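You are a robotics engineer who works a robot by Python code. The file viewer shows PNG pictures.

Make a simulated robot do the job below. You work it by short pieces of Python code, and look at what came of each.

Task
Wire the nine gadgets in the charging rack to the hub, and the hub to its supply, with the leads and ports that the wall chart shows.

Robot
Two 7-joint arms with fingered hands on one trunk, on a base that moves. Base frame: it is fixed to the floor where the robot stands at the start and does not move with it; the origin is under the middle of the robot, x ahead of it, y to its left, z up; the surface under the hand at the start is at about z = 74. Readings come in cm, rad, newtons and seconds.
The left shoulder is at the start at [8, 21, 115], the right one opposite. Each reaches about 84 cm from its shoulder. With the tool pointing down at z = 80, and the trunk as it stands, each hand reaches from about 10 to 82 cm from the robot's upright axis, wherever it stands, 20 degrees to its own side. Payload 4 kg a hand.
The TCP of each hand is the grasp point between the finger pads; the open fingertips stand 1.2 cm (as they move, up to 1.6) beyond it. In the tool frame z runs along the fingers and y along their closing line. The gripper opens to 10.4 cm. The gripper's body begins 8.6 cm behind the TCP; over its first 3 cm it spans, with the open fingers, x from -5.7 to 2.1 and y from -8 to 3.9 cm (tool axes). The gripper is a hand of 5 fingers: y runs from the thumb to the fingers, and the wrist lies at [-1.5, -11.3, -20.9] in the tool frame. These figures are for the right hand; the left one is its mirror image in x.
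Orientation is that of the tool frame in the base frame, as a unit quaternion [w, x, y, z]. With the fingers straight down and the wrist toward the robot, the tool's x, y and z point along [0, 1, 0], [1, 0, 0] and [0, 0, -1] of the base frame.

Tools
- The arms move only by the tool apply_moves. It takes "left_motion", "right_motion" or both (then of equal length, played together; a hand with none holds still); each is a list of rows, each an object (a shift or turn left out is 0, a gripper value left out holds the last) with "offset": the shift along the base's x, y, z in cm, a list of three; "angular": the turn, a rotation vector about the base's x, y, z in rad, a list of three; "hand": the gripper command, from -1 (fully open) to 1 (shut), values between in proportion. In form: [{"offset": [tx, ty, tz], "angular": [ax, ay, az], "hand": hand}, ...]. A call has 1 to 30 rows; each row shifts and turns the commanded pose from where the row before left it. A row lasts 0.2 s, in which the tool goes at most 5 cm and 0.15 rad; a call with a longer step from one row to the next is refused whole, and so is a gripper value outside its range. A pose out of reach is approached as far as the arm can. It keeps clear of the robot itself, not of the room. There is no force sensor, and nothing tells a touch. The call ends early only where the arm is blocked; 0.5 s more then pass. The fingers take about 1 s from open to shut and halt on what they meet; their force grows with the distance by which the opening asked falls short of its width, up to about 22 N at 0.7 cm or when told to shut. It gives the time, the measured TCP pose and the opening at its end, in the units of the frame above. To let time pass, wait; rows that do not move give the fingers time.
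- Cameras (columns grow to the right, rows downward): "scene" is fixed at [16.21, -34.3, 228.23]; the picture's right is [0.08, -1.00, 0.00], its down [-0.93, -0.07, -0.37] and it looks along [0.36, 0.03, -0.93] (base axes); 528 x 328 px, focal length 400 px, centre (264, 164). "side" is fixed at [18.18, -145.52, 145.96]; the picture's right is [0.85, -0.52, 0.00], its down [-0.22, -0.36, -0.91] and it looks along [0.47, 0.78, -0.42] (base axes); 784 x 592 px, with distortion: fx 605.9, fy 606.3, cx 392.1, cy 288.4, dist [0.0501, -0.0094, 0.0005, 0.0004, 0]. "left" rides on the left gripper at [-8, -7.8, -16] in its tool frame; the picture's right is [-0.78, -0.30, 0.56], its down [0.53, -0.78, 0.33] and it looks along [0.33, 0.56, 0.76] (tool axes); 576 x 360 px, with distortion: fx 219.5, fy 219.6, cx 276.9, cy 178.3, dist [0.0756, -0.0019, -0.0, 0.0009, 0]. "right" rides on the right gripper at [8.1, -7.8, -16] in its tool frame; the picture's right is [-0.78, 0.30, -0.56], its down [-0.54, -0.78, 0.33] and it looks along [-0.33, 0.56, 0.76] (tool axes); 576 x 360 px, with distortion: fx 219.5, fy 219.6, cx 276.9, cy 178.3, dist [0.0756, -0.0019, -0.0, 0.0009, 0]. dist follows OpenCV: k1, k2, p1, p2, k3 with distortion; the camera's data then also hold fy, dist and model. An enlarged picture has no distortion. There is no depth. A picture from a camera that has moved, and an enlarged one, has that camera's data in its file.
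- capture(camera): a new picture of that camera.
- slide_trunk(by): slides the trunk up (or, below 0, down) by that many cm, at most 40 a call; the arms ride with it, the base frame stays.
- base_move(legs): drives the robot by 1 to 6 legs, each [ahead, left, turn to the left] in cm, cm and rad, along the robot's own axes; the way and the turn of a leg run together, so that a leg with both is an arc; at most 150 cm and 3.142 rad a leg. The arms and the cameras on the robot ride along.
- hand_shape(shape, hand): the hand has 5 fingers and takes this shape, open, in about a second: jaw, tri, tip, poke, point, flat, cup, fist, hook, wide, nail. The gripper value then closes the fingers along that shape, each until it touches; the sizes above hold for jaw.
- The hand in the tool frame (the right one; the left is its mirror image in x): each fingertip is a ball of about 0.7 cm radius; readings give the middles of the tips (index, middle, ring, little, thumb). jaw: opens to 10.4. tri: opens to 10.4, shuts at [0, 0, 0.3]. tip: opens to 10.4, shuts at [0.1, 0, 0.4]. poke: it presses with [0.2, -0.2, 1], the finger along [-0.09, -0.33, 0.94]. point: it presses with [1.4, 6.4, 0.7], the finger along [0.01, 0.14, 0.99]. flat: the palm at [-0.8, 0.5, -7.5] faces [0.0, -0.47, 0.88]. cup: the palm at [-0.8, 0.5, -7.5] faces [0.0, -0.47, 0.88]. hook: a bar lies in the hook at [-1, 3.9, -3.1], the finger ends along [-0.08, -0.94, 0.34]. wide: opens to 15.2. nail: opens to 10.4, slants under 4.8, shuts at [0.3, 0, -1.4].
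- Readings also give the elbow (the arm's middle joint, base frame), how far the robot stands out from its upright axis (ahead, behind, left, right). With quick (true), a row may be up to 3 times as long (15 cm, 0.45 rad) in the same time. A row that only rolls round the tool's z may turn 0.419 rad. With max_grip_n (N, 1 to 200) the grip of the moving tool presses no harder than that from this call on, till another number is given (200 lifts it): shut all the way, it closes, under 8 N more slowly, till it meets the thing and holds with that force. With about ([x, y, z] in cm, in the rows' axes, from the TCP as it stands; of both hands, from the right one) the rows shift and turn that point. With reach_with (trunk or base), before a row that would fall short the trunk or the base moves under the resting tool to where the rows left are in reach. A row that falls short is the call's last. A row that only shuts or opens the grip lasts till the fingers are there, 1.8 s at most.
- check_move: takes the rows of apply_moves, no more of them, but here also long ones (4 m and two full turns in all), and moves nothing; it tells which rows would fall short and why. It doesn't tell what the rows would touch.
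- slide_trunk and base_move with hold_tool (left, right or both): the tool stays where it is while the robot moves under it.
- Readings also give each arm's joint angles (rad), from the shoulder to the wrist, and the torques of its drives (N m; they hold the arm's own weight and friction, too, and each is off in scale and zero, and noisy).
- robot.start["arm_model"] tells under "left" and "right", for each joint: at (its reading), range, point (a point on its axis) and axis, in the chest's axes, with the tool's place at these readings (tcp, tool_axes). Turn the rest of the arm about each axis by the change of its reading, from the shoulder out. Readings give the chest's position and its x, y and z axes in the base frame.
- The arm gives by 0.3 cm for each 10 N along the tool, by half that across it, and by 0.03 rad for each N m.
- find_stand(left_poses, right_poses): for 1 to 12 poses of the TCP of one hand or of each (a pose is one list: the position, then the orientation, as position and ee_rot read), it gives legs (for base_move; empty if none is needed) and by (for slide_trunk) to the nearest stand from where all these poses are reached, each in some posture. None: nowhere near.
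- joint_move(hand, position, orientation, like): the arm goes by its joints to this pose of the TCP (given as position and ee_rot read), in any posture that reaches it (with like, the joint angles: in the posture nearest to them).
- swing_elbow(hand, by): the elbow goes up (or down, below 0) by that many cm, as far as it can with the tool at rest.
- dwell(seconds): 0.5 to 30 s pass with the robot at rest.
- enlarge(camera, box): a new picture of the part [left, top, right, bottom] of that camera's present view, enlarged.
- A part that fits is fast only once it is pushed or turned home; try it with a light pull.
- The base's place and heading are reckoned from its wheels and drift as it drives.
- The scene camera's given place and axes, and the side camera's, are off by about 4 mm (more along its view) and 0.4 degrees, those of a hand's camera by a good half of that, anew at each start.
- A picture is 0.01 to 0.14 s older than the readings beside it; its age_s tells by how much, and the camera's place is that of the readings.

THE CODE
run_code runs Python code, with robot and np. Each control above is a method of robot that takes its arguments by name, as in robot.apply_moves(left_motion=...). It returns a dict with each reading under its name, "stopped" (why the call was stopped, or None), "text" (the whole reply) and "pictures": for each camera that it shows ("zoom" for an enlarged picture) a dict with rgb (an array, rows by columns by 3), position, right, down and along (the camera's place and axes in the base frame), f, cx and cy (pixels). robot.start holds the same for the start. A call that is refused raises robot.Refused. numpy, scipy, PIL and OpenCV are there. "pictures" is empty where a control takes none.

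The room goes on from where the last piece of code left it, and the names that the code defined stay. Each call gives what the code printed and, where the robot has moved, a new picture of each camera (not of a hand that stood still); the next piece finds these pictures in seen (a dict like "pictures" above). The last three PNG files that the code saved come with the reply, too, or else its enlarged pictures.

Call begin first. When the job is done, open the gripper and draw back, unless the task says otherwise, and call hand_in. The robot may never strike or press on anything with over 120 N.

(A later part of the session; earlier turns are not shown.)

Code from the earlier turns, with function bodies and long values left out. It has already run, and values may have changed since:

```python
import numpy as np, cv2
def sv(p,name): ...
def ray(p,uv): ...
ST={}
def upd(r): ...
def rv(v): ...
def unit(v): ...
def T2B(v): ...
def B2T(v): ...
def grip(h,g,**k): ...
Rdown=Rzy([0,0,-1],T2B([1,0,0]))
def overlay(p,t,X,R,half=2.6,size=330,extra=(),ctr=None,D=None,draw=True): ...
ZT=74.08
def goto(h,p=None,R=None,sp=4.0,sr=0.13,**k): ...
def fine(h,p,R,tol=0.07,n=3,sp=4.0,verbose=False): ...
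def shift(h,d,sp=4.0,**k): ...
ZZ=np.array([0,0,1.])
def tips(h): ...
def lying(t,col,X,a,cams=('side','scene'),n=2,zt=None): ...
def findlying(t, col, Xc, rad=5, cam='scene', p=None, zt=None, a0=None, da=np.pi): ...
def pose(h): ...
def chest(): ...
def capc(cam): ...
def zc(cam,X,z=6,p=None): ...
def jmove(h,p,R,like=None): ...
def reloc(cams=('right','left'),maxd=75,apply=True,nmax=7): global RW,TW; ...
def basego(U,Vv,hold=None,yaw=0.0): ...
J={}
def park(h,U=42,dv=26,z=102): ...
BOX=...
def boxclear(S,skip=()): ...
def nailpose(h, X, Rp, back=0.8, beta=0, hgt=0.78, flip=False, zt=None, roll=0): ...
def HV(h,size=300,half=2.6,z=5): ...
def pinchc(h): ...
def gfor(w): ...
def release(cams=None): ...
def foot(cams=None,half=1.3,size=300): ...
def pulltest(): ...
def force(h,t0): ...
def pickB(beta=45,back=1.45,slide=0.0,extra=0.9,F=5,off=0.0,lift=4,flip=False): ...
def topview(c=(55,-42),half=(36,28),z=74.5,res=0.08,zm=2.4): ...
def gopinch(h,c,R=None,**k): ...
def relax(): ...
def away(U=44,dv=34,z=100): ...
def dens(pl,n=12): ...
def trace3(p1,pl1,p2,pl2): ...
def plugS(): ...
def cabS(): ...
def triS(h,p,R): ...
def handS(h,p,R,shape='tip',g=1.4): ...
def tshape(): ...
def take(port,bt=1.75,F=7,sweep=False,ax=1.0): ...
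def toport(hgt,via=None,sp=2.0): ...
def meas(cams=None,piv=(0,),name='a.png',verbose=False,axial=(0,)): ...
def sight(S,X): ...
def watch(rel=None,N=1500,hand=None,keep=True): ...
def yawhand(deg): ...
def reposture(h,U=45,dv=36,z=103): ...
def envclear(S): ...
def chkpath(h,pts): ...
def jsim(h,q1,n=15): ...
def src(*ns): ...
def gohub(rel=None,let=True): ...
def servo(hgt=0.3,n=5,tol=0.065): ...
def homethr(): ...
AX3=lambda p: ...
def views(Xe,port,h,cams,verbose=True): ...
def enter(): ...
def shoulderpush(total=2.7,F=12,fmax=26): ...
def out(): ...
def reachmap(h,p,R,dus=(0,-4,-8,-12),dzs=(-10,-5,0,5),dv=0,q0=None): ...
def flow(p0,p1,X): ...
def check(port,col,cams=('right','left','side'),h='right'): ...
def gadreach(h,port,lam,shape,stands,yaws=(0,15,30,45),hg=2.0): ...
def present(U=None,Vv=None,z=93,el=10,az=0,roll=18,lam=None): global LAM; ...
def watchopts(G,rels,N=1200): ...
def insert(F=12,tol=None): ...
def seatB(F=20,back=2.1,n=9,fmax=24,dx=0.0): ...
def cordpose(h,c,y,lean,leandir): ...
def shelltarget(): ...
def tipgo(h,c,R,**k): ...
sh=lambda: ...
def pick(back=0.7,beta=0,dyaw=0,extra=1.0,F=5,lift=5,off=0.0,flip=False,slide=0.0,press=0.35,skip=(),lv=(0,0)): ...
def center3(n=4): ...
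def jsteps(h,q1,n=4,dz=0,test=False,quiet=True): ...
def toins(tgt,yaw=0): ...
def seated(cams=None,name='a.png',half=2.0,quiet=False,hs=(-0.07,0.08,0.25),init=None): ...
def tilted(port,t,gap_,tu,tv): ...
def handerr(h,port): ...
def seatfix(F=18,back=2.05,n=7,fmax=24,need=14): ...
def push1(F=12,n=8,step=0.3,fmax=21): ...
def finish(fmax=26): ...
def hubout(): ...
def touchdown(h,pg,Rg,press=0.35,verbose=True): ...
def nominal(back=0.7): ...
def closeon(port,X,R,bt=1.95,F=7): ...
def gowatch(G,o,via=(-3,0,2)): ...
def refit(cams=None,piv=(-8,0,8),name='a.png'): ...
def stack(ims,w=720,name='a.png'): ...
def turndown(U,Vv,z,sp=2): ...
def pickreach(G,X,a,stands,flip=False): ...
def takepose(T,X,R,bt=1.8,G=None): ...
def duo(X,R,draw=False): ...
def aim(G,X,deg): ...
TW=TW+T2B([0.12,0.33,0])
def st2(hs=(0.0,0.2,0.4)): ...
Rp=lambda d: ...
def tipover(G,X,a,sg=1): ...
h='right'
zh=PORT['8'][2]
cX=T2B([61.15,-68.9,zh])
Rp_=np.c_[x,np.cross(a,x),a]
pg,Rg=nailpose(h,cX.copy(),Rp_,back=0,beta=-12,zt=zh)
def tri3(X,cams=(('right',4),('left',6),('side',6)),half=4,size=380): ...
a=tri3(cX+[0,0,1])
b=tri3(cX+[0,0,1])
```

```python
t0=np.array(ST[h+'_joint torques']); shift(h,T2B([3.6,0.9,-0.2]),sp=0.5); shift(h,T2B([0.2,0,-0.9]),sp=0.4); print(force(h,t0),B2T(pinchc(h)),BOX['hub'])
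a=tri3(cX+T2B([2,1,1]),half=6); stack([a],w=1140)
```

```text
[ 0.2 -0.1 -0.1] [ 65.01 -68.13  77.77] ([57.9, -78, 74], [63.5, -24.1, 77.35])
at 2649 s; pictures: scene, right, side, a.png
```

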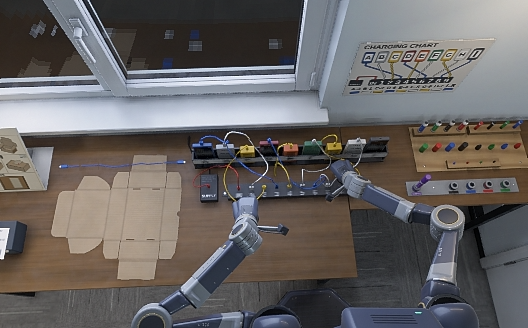

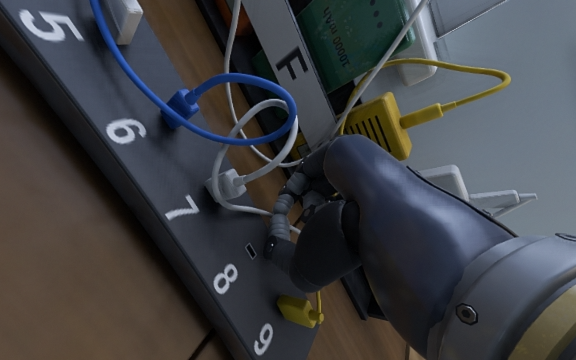

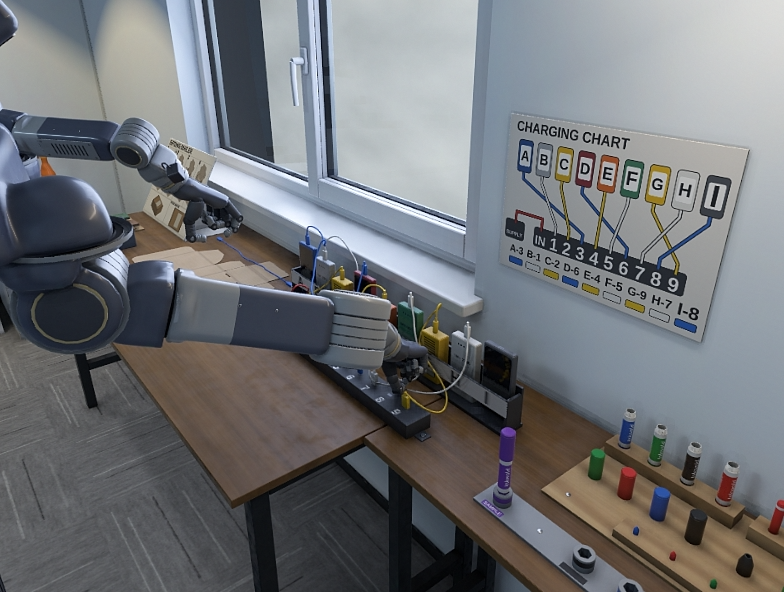

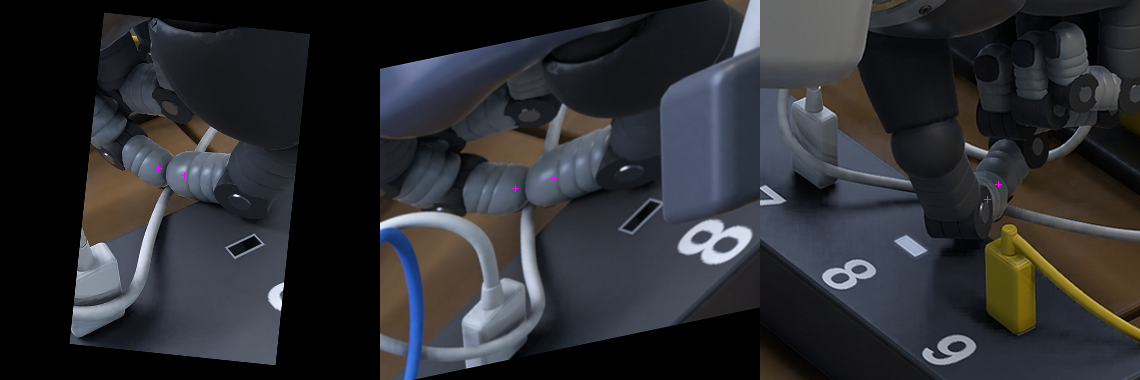

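```python
shift(h,T2B([0.3,0,0.1]),sp=0.3); grip(h,gfor(1.3)); upd(robot.dwell(seconds=0.5)); shift(h,T2B([-0.3,0,2.0]),sp=0.5); shift(h,T2B([-3,-1,5]),sp=1.5); upd(robot.dwell(seconds=2))
a=tri3(cX+T2B([2,1,1]),half=6,cams=(('right',3),('left',5),('side',6))); stack([a],w=1140)
```

```text
at 2656 s; pictures: scene, right, side, a.png
```

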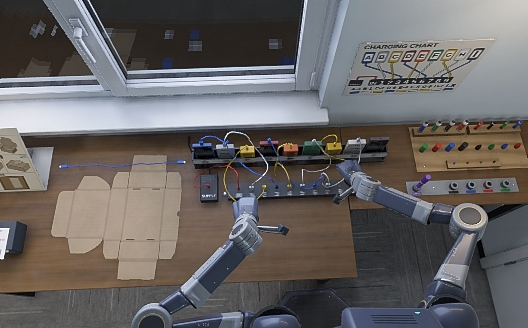

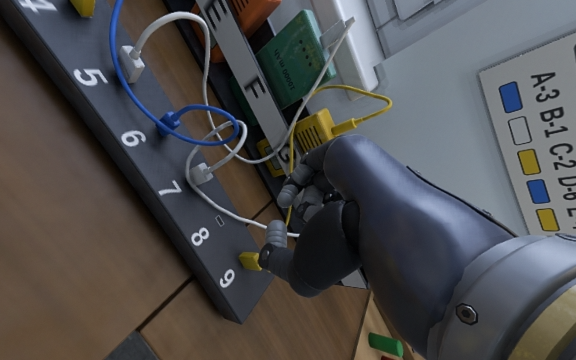

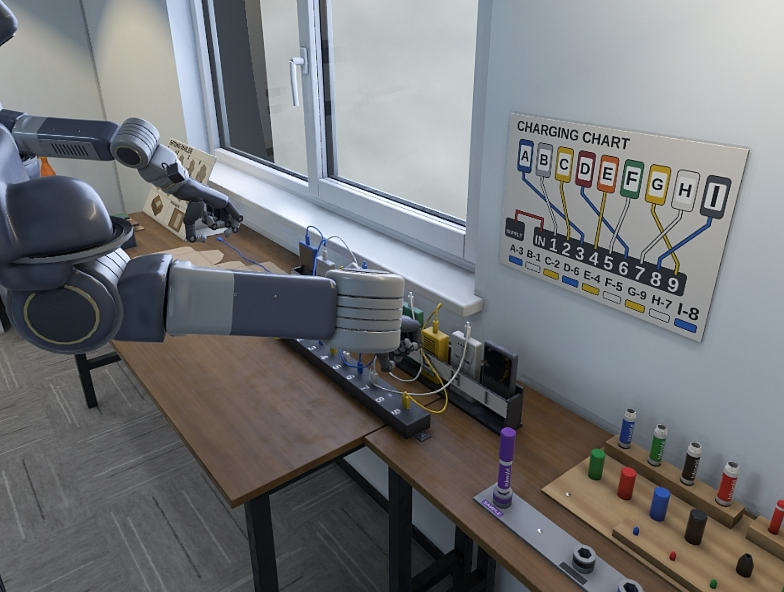

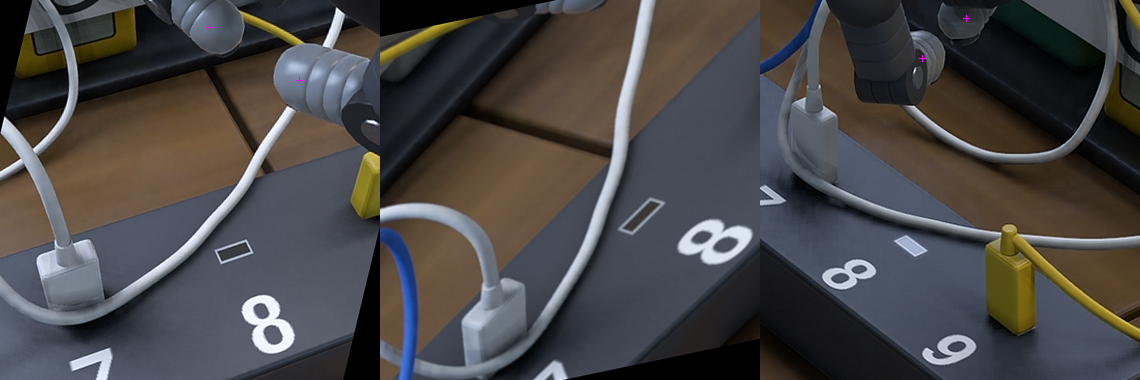

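```python
shift(h,T2B([-8,-2,8]),sp=3); shift(h,T2B([-6,-4,6]),sp=3); park('right',U=42,dv=32); park('left',U=44,dv=24,z=106); J.pop('zt',None)
basego(0,7); print(ST['left_joint angles'],ST['right_joint angles'])
goto('left',T2B([62,34,102]),Rdown,sp=2); print(ST['left_joint angles'],B2T(ST['left_elbow']))
X=T2B([70,47,82]); pS=zc('side',X,5); pC=zc('scene',X,3); pL=capc('left')
sv(pS['rgb'],'a.png'); sv(pC['rgb'],'b.png'); print(BOX)
```

```text
base [-0.9   5.17  0.03] None
[1.285, 1.787, -1.316, 2.15, 1.377, -1.26, 0.948] [1.656, 1.747, -1.468, 2.173, 1.401, -1.019, 0.654]
[0.84, 1.613, -1.501, 1.321, 1.285, -1.072, 0.524] [ 28.95  49.61 120.71]
{'rack': ([72, -89, 74], [77.3, -10.45, 82]), 'sill': ([84.3, -66, 85.3], [120, 120, 88]), 'wall': ([88.7, -200, 0], [120, 200, 86]), 'wall2': ([88.7, -200, 0], [120, -62, 200]), 'hub': ([57.9, -78, 74], [63.5, -24.1, 77.35]), 'sup': ([57.2, -20, 74], [67.8, -13.3, 77.35]), 'table': ([27, -72.5, 70], [90, 100, 74.08]), 'table2': ([51, -200, 70], [90, -72.5, 74.08]), 'marker': ([55, -101, 74], [64, -92, 88]), 'A': ([np.float64(74.81418872332073), np.float64(-19.114138467979767), 75], [np.float64(75.91418872332072), np.float64(-11.914138467979766), np.float64(89.79980866442156)]), 'B': ([np.float64(74.31915617426816), np.float64(-27.291732627259183), 75], [np.float64(75.91915617426815), np.float64(-20.69173262725918), np.float64(88.17319866926769)]), 'C': ([np.float64(73.3067601387444), np.float64(-35.167171592997065), 75], [np.float64(75.90676013874439), np.float64(-29.767171592997062), np.float64(85.7728640555977)]), 'D': ([np.float64(74.83544269012623), np.float64(-44.54460503349235), 75], [np.float64(75.93544269012622), np.float64(-37.34460503349235), np.float64(89.73676208286709)]), 'E': ([np.float64(73.31707838129307), np.float64(-52.124717102306455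), 75], [np.float64(75.91707838129307), np.float64(-46.72471710230645), np.float64(85.72280207695917)]), 'F': ([np.float64(74.29821648728786), np.float64(-61.22938797604391), 75], [np.float64(75.89821648728785), np.float64(-54.629387976043915), np.float64(88.12958742060812)]), 'G': ([np.float64(73.33490170008473), np.float64(-69.09855196790193), 75], [np.float64(75.93490170008472), np.float64(-63.69855196790192), np.float64(85.69221156823541)]), 'H': ([np.float64(74.31488094411297), np.float64(-78.1995001443167), 75], [np.float64(75.91488094411297), np.float64(-71.5995001443167), np.float64(88.10385791652263)]), 'I': ([np.float64(74.78222510947182), np.float64(-87.00617143248932), 75], [np.float64(75.88222510947182), np.float64(-79.80617143248934), np.float64(89.72090571091414)]), 'rackback': ([76, -89, 74], [77.3, -10.45, 84.7])}
at 2669 s; pictures: scene, right, left, side, a.png, b.png
```

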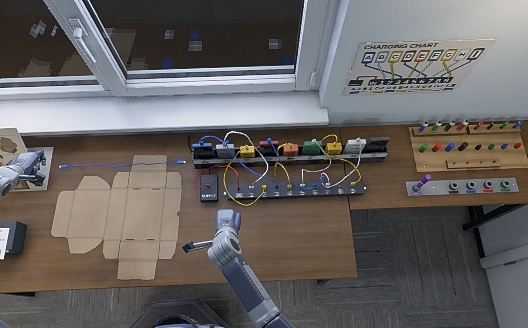

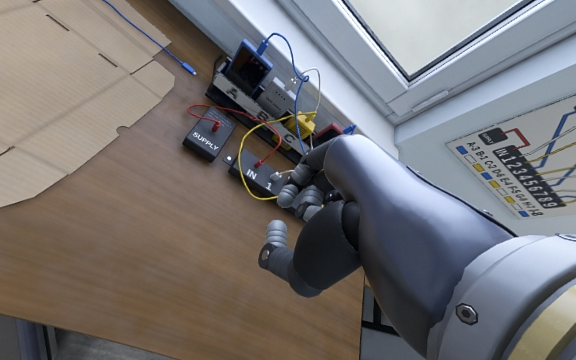

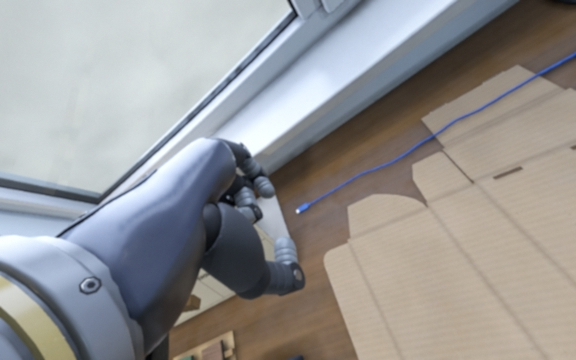

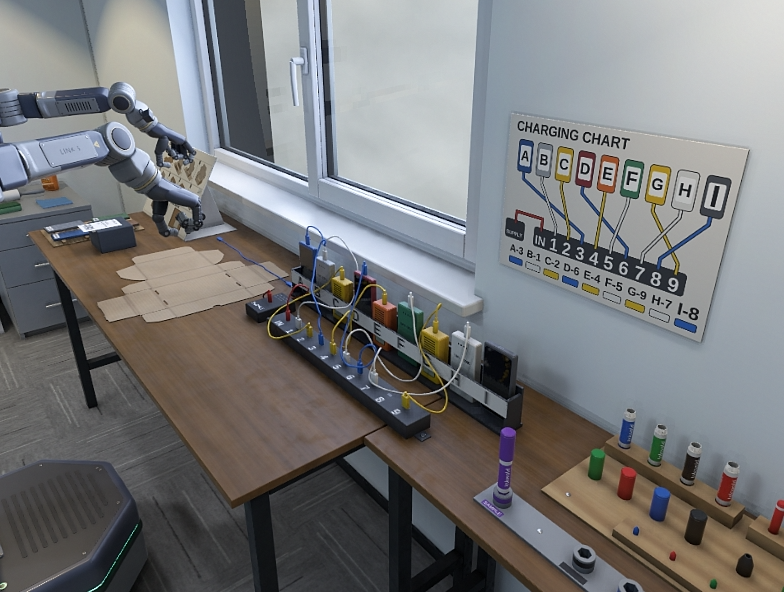

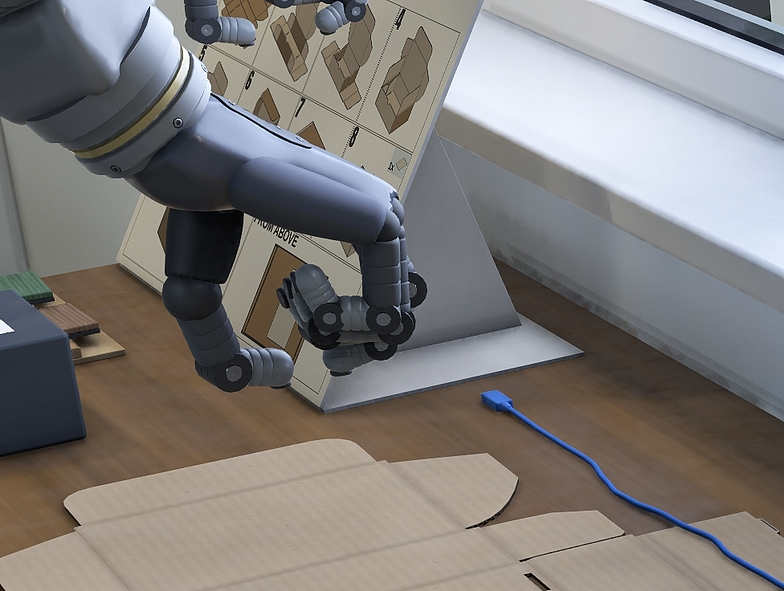

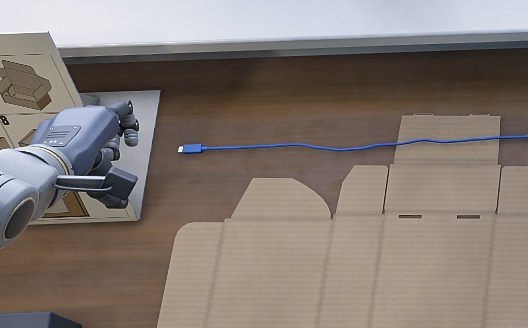

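```python
def tri2(p1,u1,p2,u2):
    a=ray(p1,u1); b=ray(p2,u2); t=np.linalg.lstsq(np.c_[a[1],-b[1]],b[0]-a[0],rcond=None)[0]; A=a[0]+t[0]*a[1]; B=b[0]+t[1]*b[1]; return (A+B)/2,np.linalg.norm(A-B)
pF=capc('side')
c1,e1=tri2(pS,(325,411),pC,(139,221)); c2,e2=tri2(pF,(216,156),pC,(50,33)); c3,e3=tri2(pS,(585,353),pC,(160,91)); c4,e4=tri2(pS,(483,397),pC,(184,149))
print(B2T(c1),e1,B2T(c2),e2,B2T(c3),e3,B2T(c4),e4)
Vb=min(B2T(c1)[1],B2T(c2)[1]); BOX['stand']=([B2T(c1)[0],Vb,74],[80,Vb+30,B2T(c2)[2]])
Xb=c4.copy(); Xb[2]=ZT+.35; a=T2B([0,1,0]); x=unit(np.cross(ZZ,a)); Rp_=np.c_[x,np.cross(a,x),a]
for be in(0,-10,-18):
    pg,Rg=nailpose('left',Xb.copy(),Rp_,back=0.7,beta=be); print(be,boxclear(handS('left',pg,Rg,'nail',1.7),skip=('table','table2')),chkpath('left',[(pg+T2B([-2,-6,12]),Rg),(pg,Rg)]))
```

```text
[65.04 48.93 74.43] 0.31128682628844373 [ 79.38  48.25 101.28] 0.19724228356549536 [84.12 49.13 74.37] 0.17978934876927777 [74.74 44.38 74.66] 0.45769449370111137
0 {'stand': -1.87, 'sill': 5.76, 'wall': 8.31, 'rack': 44.8} left hand would fall short: row 2 (row 2: joint 4 at its end (1 is at the shoulder); short by 10.0 cm and 0.0 rad; the last pose is in reach with the trunk moved by -25.0 cm; with reach_with the robot looks for a place from which the rows are in reach)
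-10 {'stand': -0.01, 'sill': 5.67, 'wall': 8.31, 'rack': 41.96} left hand would fall short: row 2 (row 2: joint 4 at its end (1 is at the shoulder); short by 8.3 cm and 0.0 rad; the last pose is in reach with the trunk moved by -15.0 cm; with reach_with the robot looks for a place from which the rows are in reach)
-18 {'stand': 0.53, 'sill': 5.67, 'wall': 8.31, 'rack': 39.9} left hand would fall short: row 2 (row 2: joint 4 at its end (1 is at the shoulder); short by 7.5 cm and 0.0 rad; the last pose is in reach with the trunk moved by -15.0 cm; with reach_with the robot looks for a place from which the rows are in reach)
at 2669 s; pictures: scene, side
```

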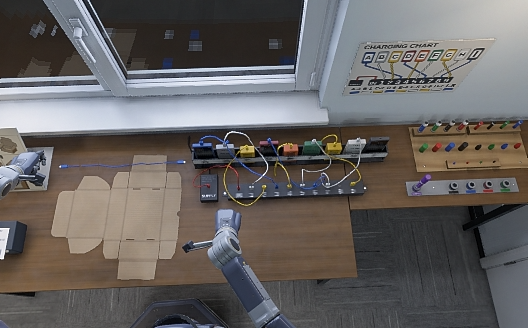

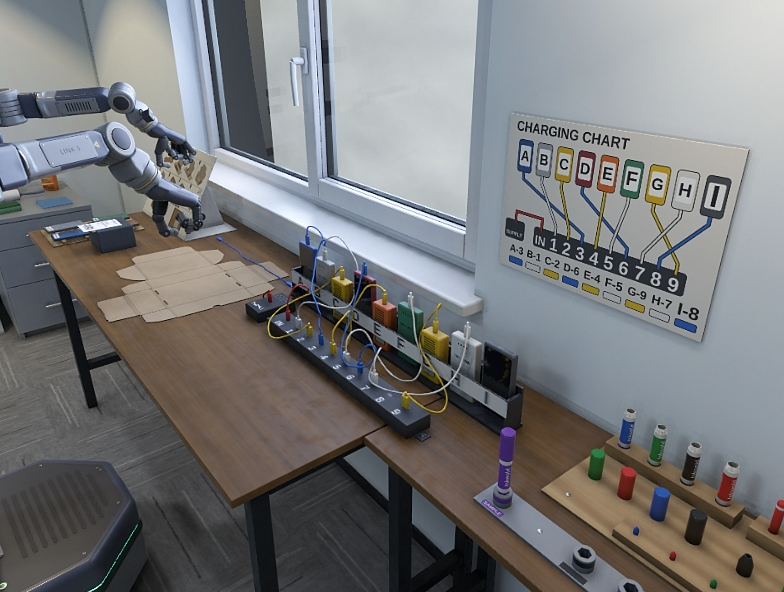

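```python
print({k:v for k,v in ST.items() if 'joint' not in k and 'finger' not in k and k!='text'})
pg,Rg=nailpose('left',Xb.copy(),Rp_,back=0.7,beta=-18)
reachmap('left',pg,Rg,dus=(0,4,7,10),dzs=(-20,-15,-10,-5,0)); reachmap('left',pg,Rg,dus=(4,7),dzs=(-20,-15,-10,-5,0),dv=4); print(B2T(chest()[0]))
```

```text
{'stopped': None, 'time_s': 2668.5, 'left_position': [61.75, 38.72, 102.14], 'left_ee_rot': [0.0, 0.684, 0.73, 0.001], 'left_opening': 3.67, 'left_shape': 'nail', 'left_elbow': [23.03, 52.62, 120.71], 'right_position': [43.68, -22.7, 102.15], 'right_ee_rot': [-0.003, 0.681, 0.733, -0.002], 'right_opening': 1.34, 'right_shape': 'nail', 'right_elbow': [8.81, -44.13, 124.37], 'trunk travel left (down, up)': [-56.5, 27.5], 'robot x, y, heading': [0.95, 5.82, 0.093], 'stands out': [70.3, 27.0, 50.8, 57.2], 'chest position': [1.12, 5.78, 119.71], 'chest axes': [[0.9955, 0.0944, -0.002], [-0.0944, 0.9955, 0.0002], [0.002, 0.0, 1.0]], 'right hand out of reach, approached as far as the arm can': 'row 2 (row 2: joint 1 at its end (1 is at the shoulder); short by 1.6 cm and 0.0 rad)', 'left hand out of reach, approached as far as the arm can': 'row 5 (row 5: joint 1 at its end (1 is at the shoulder); short by 0.7 cm and 0.0 rad)', 'stopped in leg 2': "the robot was blocked (the scanner: something stands in the base's way); the commanded pose is now the measured one"}
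0 [0.27, 0.14, -3.9, -2.68, -4.3]
4 [0.68, 0.61, 0.5, 0.32, -7.31]
7 [0.79, 0.83, 0.74, 0.61, 0.4]
10 [0.71, 0.83, 0.94, 0.82, 0.66]
4 [0.74, 0.68, 0.58, 0.41, 0.1]
7 [0.75, 0.87, 0.8, 0.68, 0.49]
[ -0.73   5.12 119.71]
at 2669 s; pictures: none, as the robot has not moved
```

```python
goto('right',T2B([47,-27,104]),Rdown); basego(4,6,hold='left'); upd(robot.slide_trunk(by=-12,hold_tool='both')); print(ST['stopped'],B2T(chest()[0]),ST['left_joint angles'],ST['right_joint angles'])
Rl=Rg.copy(); goto('left',T2B([69,36,90]),Rl,sp=2); print(B2T(pose('left')[0]),ST['left_joint angles'],B2T(ST['left_elbow']))
q=zc('left',Xb,3); s,X,a=findlying('C','blue',Xb,3.0,p=q,a0=T2B([0,1,0]),da=0.6); X2,R2,ps=lying('C','blue',X,a,('left',),n=3)
J.clear(); J.update(G='left',t='C',col='blue',X=X2,R=R2,zt=None); print(s,B2T(X2-Xb))
stack([np.hstack([overlay(q,'C',X2,R2,half=7,size=300),overlay(ps[0],'C',X2,R2,half=2.6,size=300)])],w=600)
```

```text
base [3.93 6.25 0.03] None
None [  4.2    5.83 115.85] [0.956, 1.688, -1.436, 1.536, 1.321, -1.164, 0.616] [1.445, 1.801, -1.382, 1.895, 1.511, -1.112, 0.579]
[69.   36.06 89.72] [0.674, 1.525, -1.73, 1.241, 0.929, -1.033, 0.674] [ 37.8   46.8  115.28]
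lying [75.39 43.07 74.43] [ 0.02  1.   -0.  ] [88.]
1.1048635 [ 0.65 -1.31  0.  ]
at 2676 s; pictures: scene, right, left, side, a.png
```

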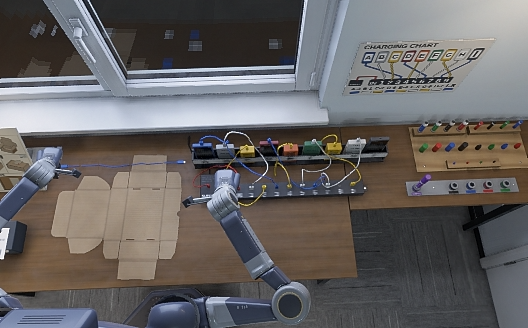

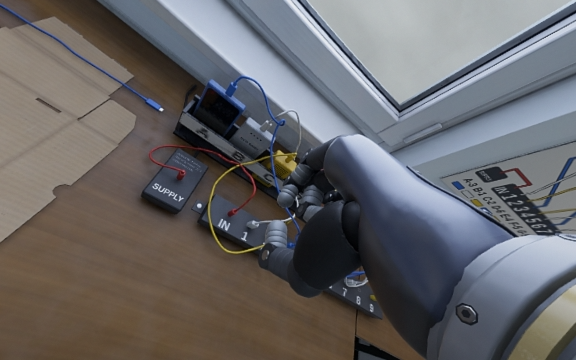

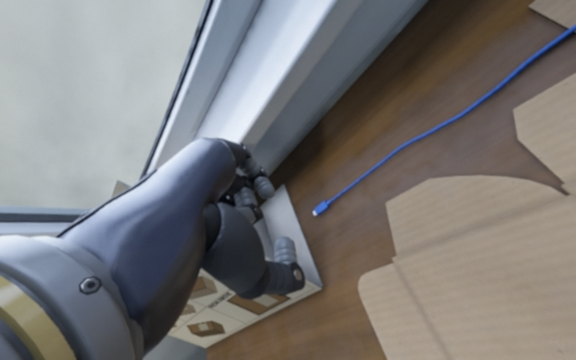

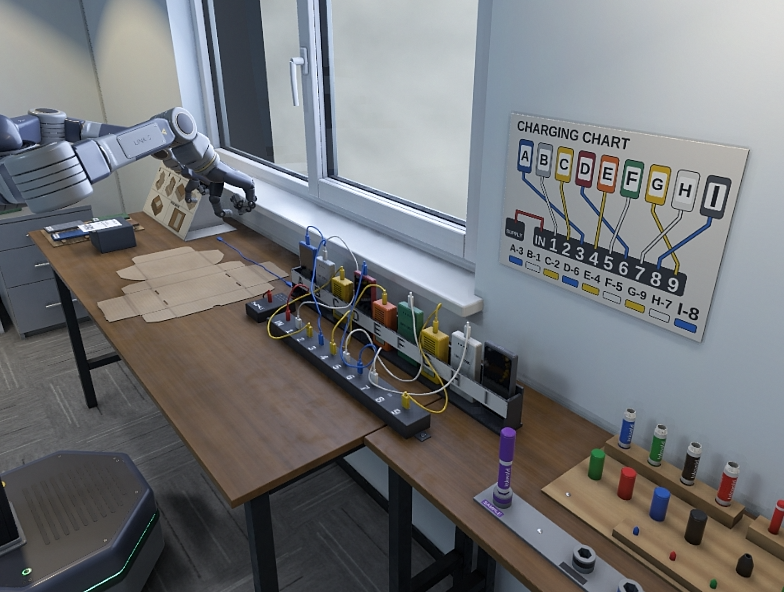

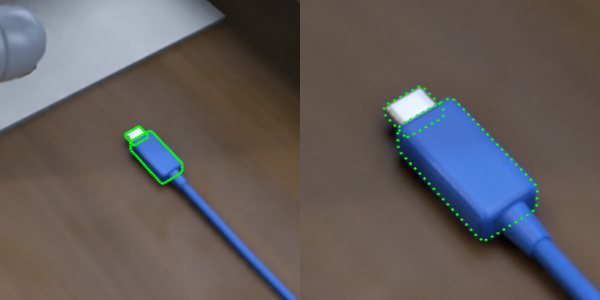

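```python
d=Xb-X2; d[2]=0; TW=TW+d; J['X']=X2+d; upd(robot.dwell(seconds=0.5))
im=pick(back=0.75,extra=0.8,beta=-18,lv=(-0.5,-3)); stack([im],w=600) if im is not None else None
print(B2T(chest()[0]),ST['left_joint angles'])
```

```text
clear {'stand': 0.6, 'sill': 5.69, 'wall': 8.32, 'rack': 40.03}
corr [-0.05 -0.11  0.  ] [80.]
down [ 0.15  0.08 -0.13] [0.6, 0.75]
opening 0.85 [-0.38, 1.11, -1.38] [-0.24, -1.38, -1.48]
[  3.58   7.22 115.9 ] [0.482, 1.307, -1.773, 0.7, 0.948, -0.705, 0.454]
at 2687 s; pictures: scene, left, side, a.png
```

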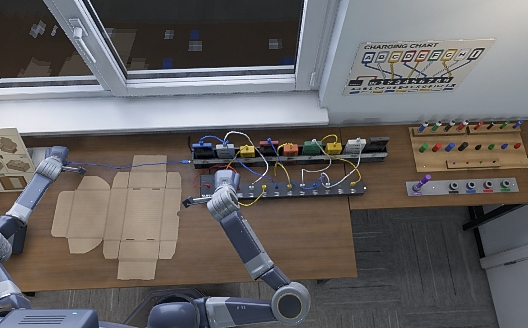

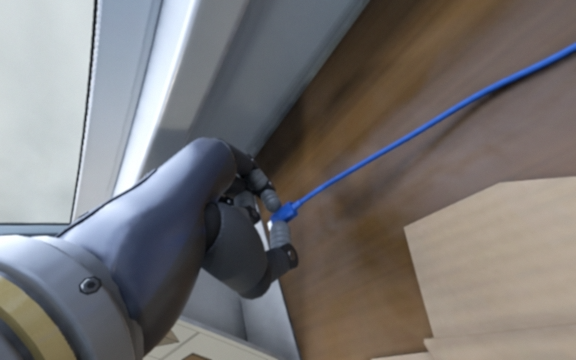

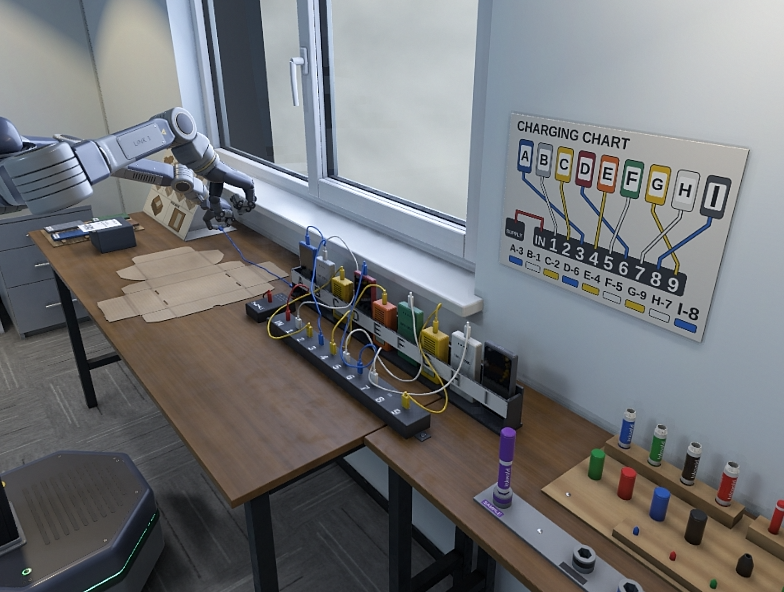

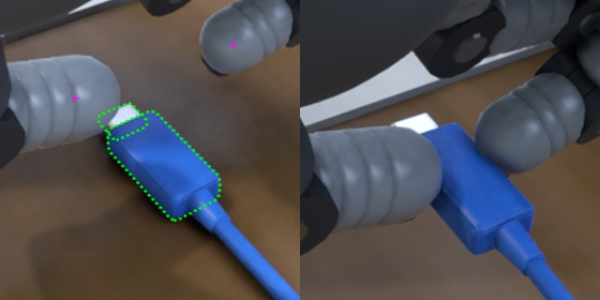

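```python
Rq=lambda d: rv(T2B([0,-np.radians(d),0]))@Rl
goto('left',T2B([73,37,92]),Rq(5),sp=1.2,sr=0.06); goto('left',T2B([72,29,104]),Rq(15),sp=1.5,sr=0.06)
upd(robot.slide_trunk(by=8,hold_tool='both')); print(ST['stopped'],B2T(chest()[0]))
way=[(T2B([71,18,114]),Rq(28)),(T2B([70,7,121]),Rq(36)),(T2B([70,1,125]),Rq(40)),(T2B([68,1,131]),Rq(42))]
c=chkpath('left',way); print(c)
if c.startswith('every'):
    for w,R_ in way: goto('left',w,R_,sp=1.2,sr=0.06)
    upd(robot.dwell(seconds=2)); print(ST['left_opening'],ST['left_joint angles']); stack([HV('left',280)],w=300)
```

```text
None [  3.56   7.08 123.77]
every row is in reach
0.8 [-0.215, 1.943, -1.607, 1.066, 0.511, -1.546, 1.182]
at 2708 s; pictures: scene, left, side, a.png
```

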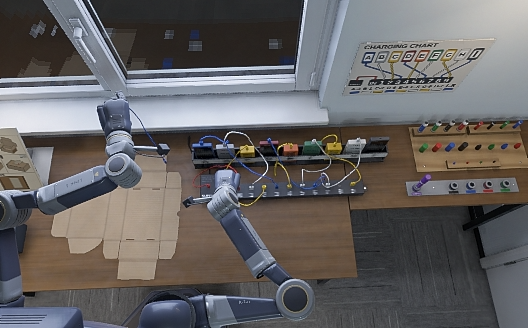

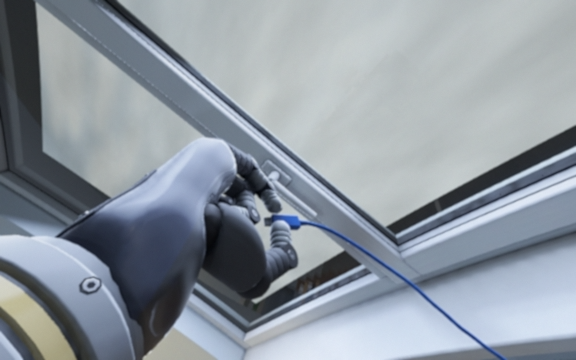

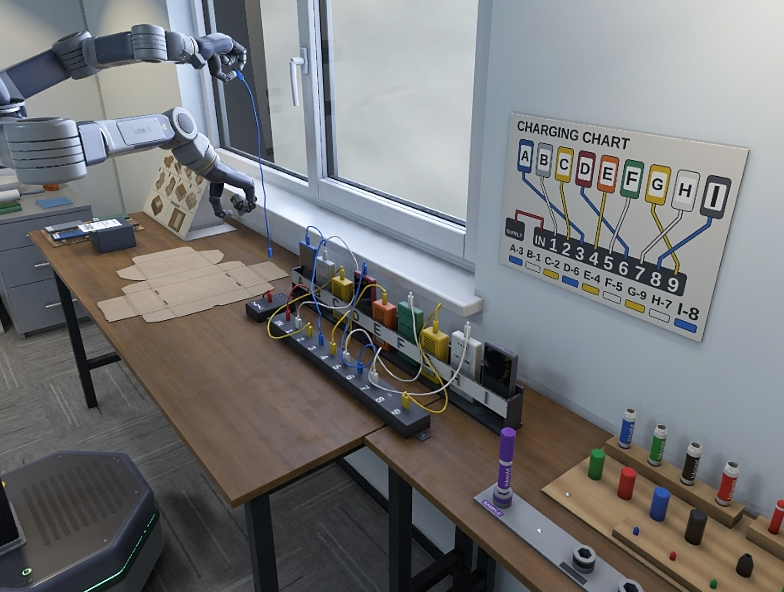

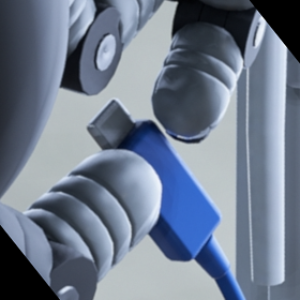

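```python
upd(robot.base_move(legs=[[-12,0,0]])); p0=B2T(pose('left')[0]); goto('left',T2B([45,p0[1]+2,130]),Rq(42),sp=1.0)
basego(-8,-27); upd(robot.dwell(seconds=2)); p0=B2T(pose('left')[0]); print(p0,ST['left_joint angles'],B2T(pose('right')[0]))
shift('right',T2B([4,-4,-2]),sp=2); upd(robot.dwell(seconds=2))
pF=capc('side'); pC=capc('scene'); sv(zc('side',T2B([45,p0[1]-5,85]),3)['rgb'],'a.png')
```

```text
base [ -8.06 -27.8    0.02] None
[ 45.43 -32.08 129.92] [-0.122, 1.972, -1.489, 1.511, 0.536, -1.911, 1.285] [ 39.77 -60.07 103.82]
at 2725 s; pictures: scene, right, left, side, a.png
```

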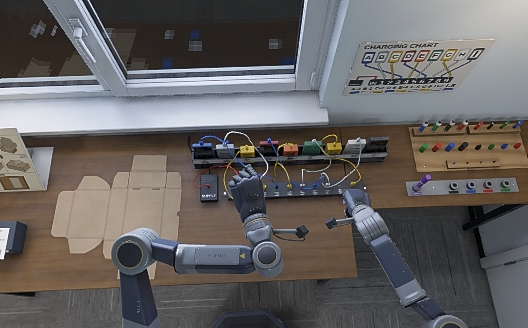

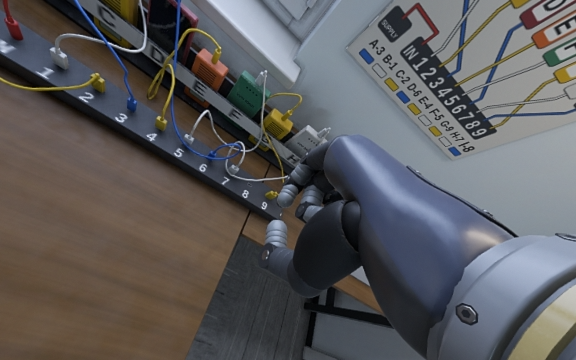

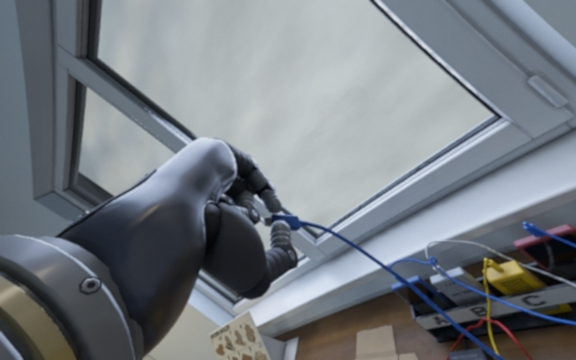

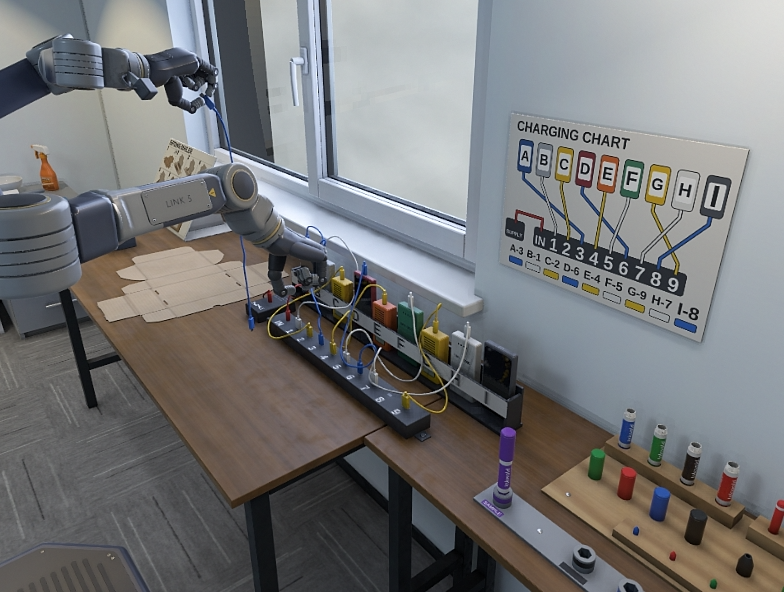

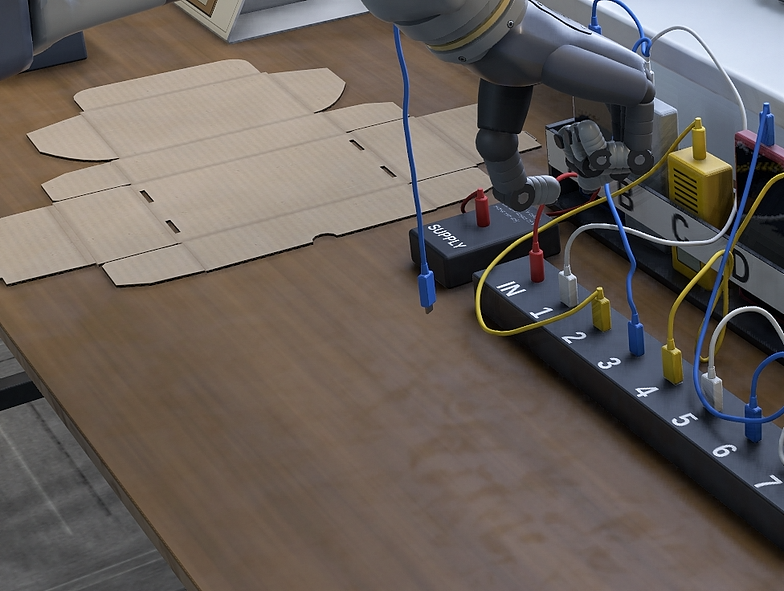

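```python
shift('right',T2B([-2,-8,0]),sp=2)
goto('left',T2B([41,-29,127]),Rq(42),sp=0.6); upd(robot.dwell(seconds=2))
for P_,pt in(([41,-29,121.8],42),([45,-30,120.3],40),([49,-32,118.5],38),([51,-35,116],34)):
    goto('left',T2B(P_),Rq(pt),sp=0.7,sr=0.05)
a=zc('side',T2B([43,-36,78]),4)['rgb']
basego(-8,-52,hold='left')
goto('left',T2B([49,-48,114]),Rq(28),sp=1,sr=0.05); goto('left',T2B([46,-60,107]),Rq(22),sp=1,sr=0.05)
print(ST['left_opening'],ST['left_joint angles']); reloc(); sv(a,'a.png')
sv(topview(c=(47,-48),half=(26,20),res=0.07,zm=3),'b.png')
```

```text
base [ -8.24 -51.88   0.02] None
0.68 [-0.927, 0.845, 0.049, 1.353, -0.96, -1.55, 0.494]
reloc [ 1.75 -1.03] -0.02 [('r8', 1.17), ('rI', 0.01), ('l8', 0.26), ('lI', 0.07)]
at 2754 s; pictures: scene, right, left, side, a.png, b.png
```

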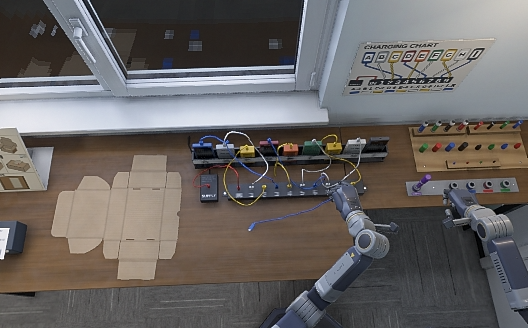

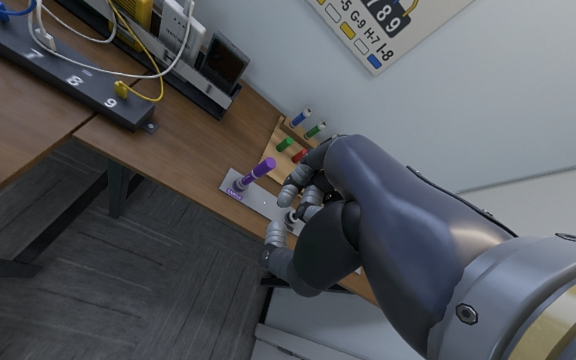

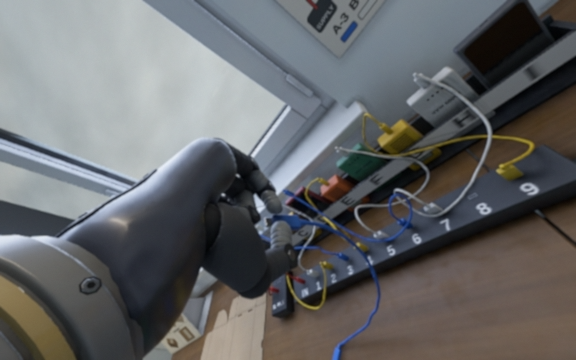

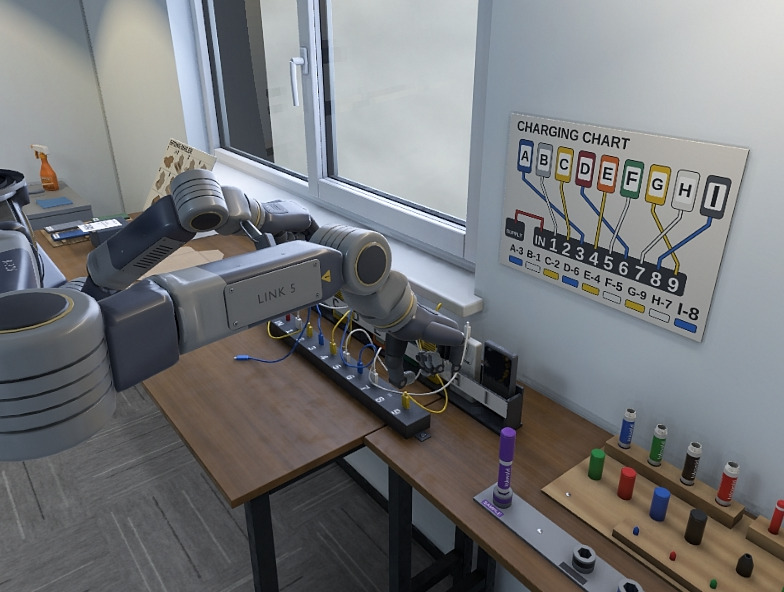

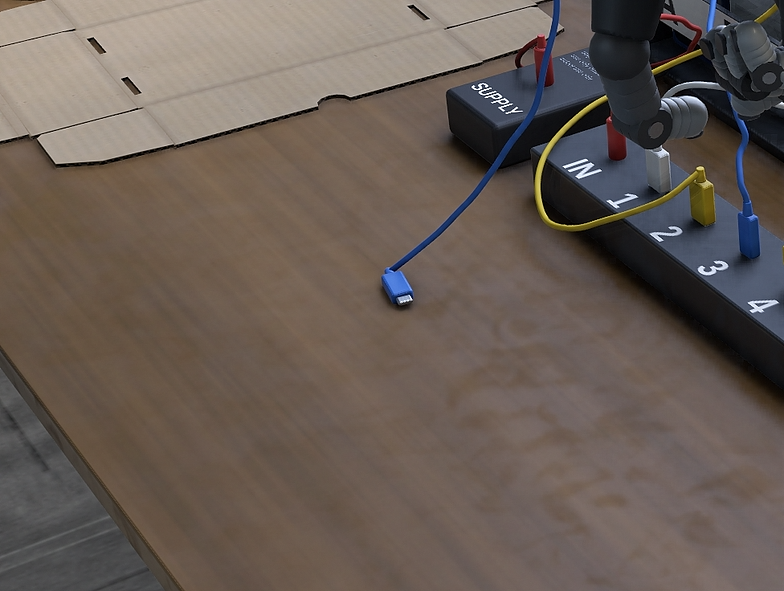

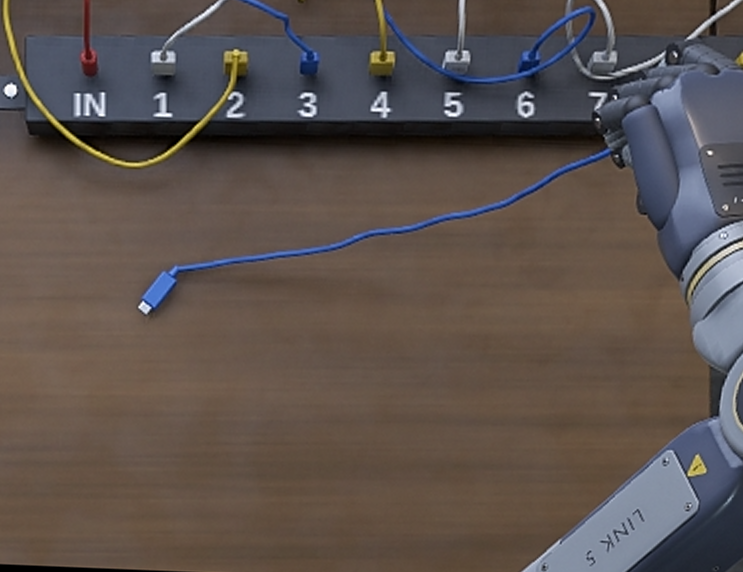

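```python
reloc(); print(B2T(pose('left')[0]),B2T(ST['left_elbow']),B2T(chest()[0]),ST['left_fingertips'][0],ST['left_fingertips'][4])
c=pinchc('left'); stack([np.hstack([HV('left',400),overlay(zc('side',c,6),'C',c,np.eye(3),half=4,size=400,draw=False,ctr=c)])],w=800)
```

```text
reloc [0.48 1.22] 1.01 [('r8', 0.04), ('rI', 0.02), ('l8', 0.13), ('lI', 0.02)]
[ 48.03 -60.46 106.82] [ 13.07 -48.77 102.76] [ -5.98 -53.4  123.88] [-0.29, 0.98, -1.42] [-0.21, -1.25, -1.4]
at 2754 s; pictures: a.png
```

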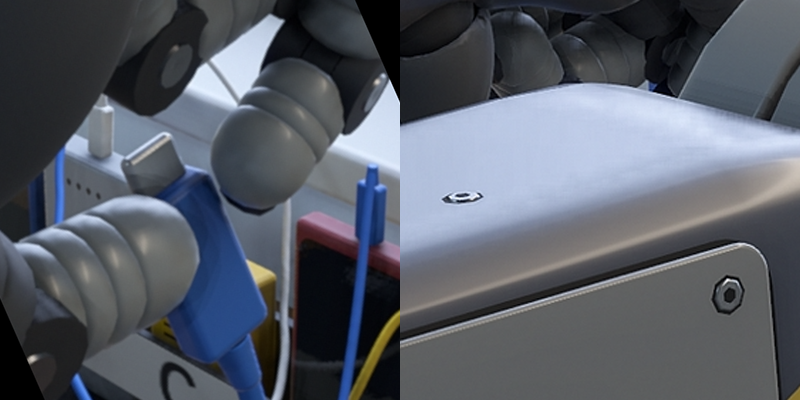

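```python
way=[(T2B([43,-56,97]),Rq(12)),(T2B([39,-52,86]),Rdown),(T2B([38,-50,78]),Rdown),(T2B([38,-50,74.2]),Rdown)]
c=chkpath('left',way); print(c)
if c.startswith('every'):
    for w,R_ in way[:3]: goto('left',w,R_,sp=1.2,sr=0.06)
    print(ST['left_opening'],B2T(pinchc('left')),ST['left_joint angles'],B2T(ST['left_elbow'])); stack([HV('left',400)],w=400)
```

```text
every row is in reach
0.69 [ 37.91 -50.16  79.43] [-0.866, 0.091, 0.279, 1.592, -0.374, -1.131, 0.609] [  0.85 -32.43  93.88]
at 2762 s; pictures: scene, left, side, a.png
```

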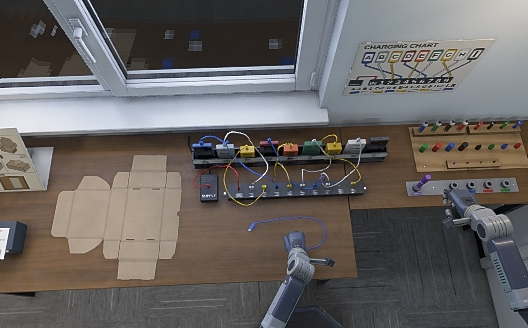

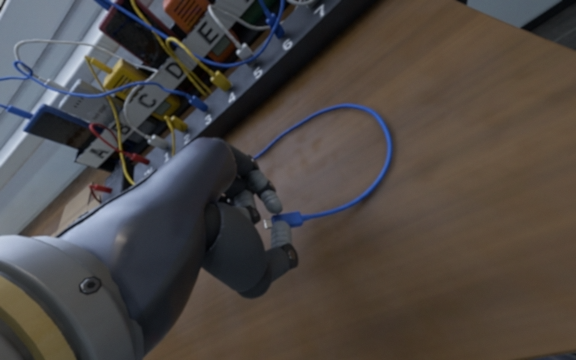

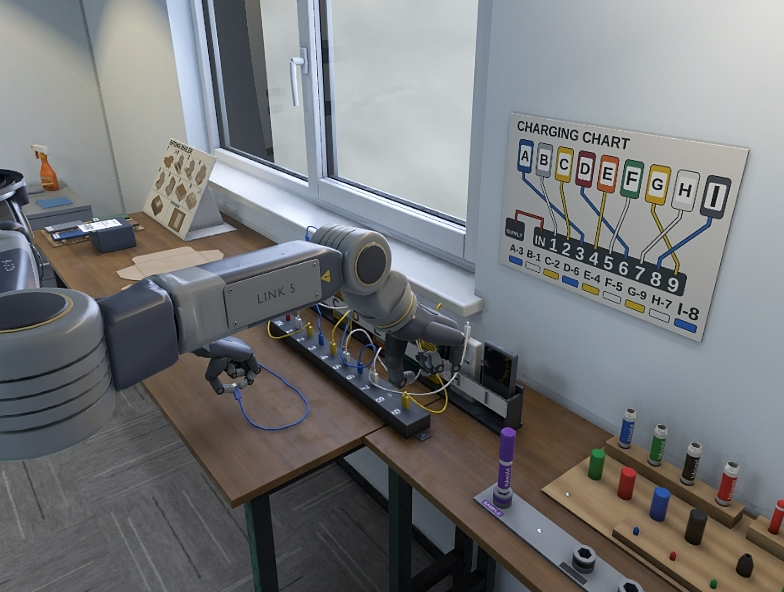

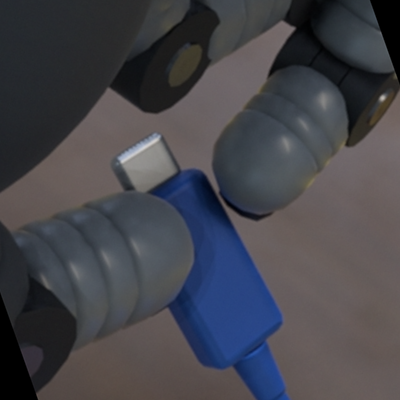

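```python
shift('left',T2B([0,1.0,ZT+1.75-pinchc('left')[2]]),sp=0.6); grip('left',gfor(3.0)); upd(robot.dwell(seconds=0.5)); shift('left',[0,0,6],sp=1.2)
goto('left',T2B([44,-30,98]),Rdown); goto('left',T2B([44,-20,106]),Rdown)
for tg,R_ in((T2B([42,-18,108]),Rdown),(T2B([44,-14,115]),Rp(25))):
    try:
        jmove('left',tg,R_,like=[1.29,1.6,-1.4,1.9,1.2,-1.2,0.8]); print(ST['left_joint angles'],B2T(ST['left_elbow']))
        if ST['left_joint angles'][2]<0: break
    except robot.Refused as e: print('refused',e)
print(B2T(chest()[0]),ST['trunk travel left (down, up)'])
sv(topview(c=(47,-48),half=(26,20),res=0.07,zm=3),'b.png')
for c in([38,-49],[45.4,-33]): s,X,a_=findlying('C','blue',T2B([*c,ZT]),3.5); print(s,B2T(X),B2T(a_))
```

```text
[1.339, 1.569, -1.342, 1.819, 1.337, -1.215, 0.475] [  6.8   -1.98 122.54]
[ -5.95 -53.13 122.94] [-61.4, 22.6]
1.1588026 [ 37.55 -48.11  74.5 ] [0. 1. 0.]
1.1178735 [ 45.74 -32.29  74.5 ] [-0.74  0.67  0.  ]
at 2774 s; pictures: scene, left, side, b.png
```

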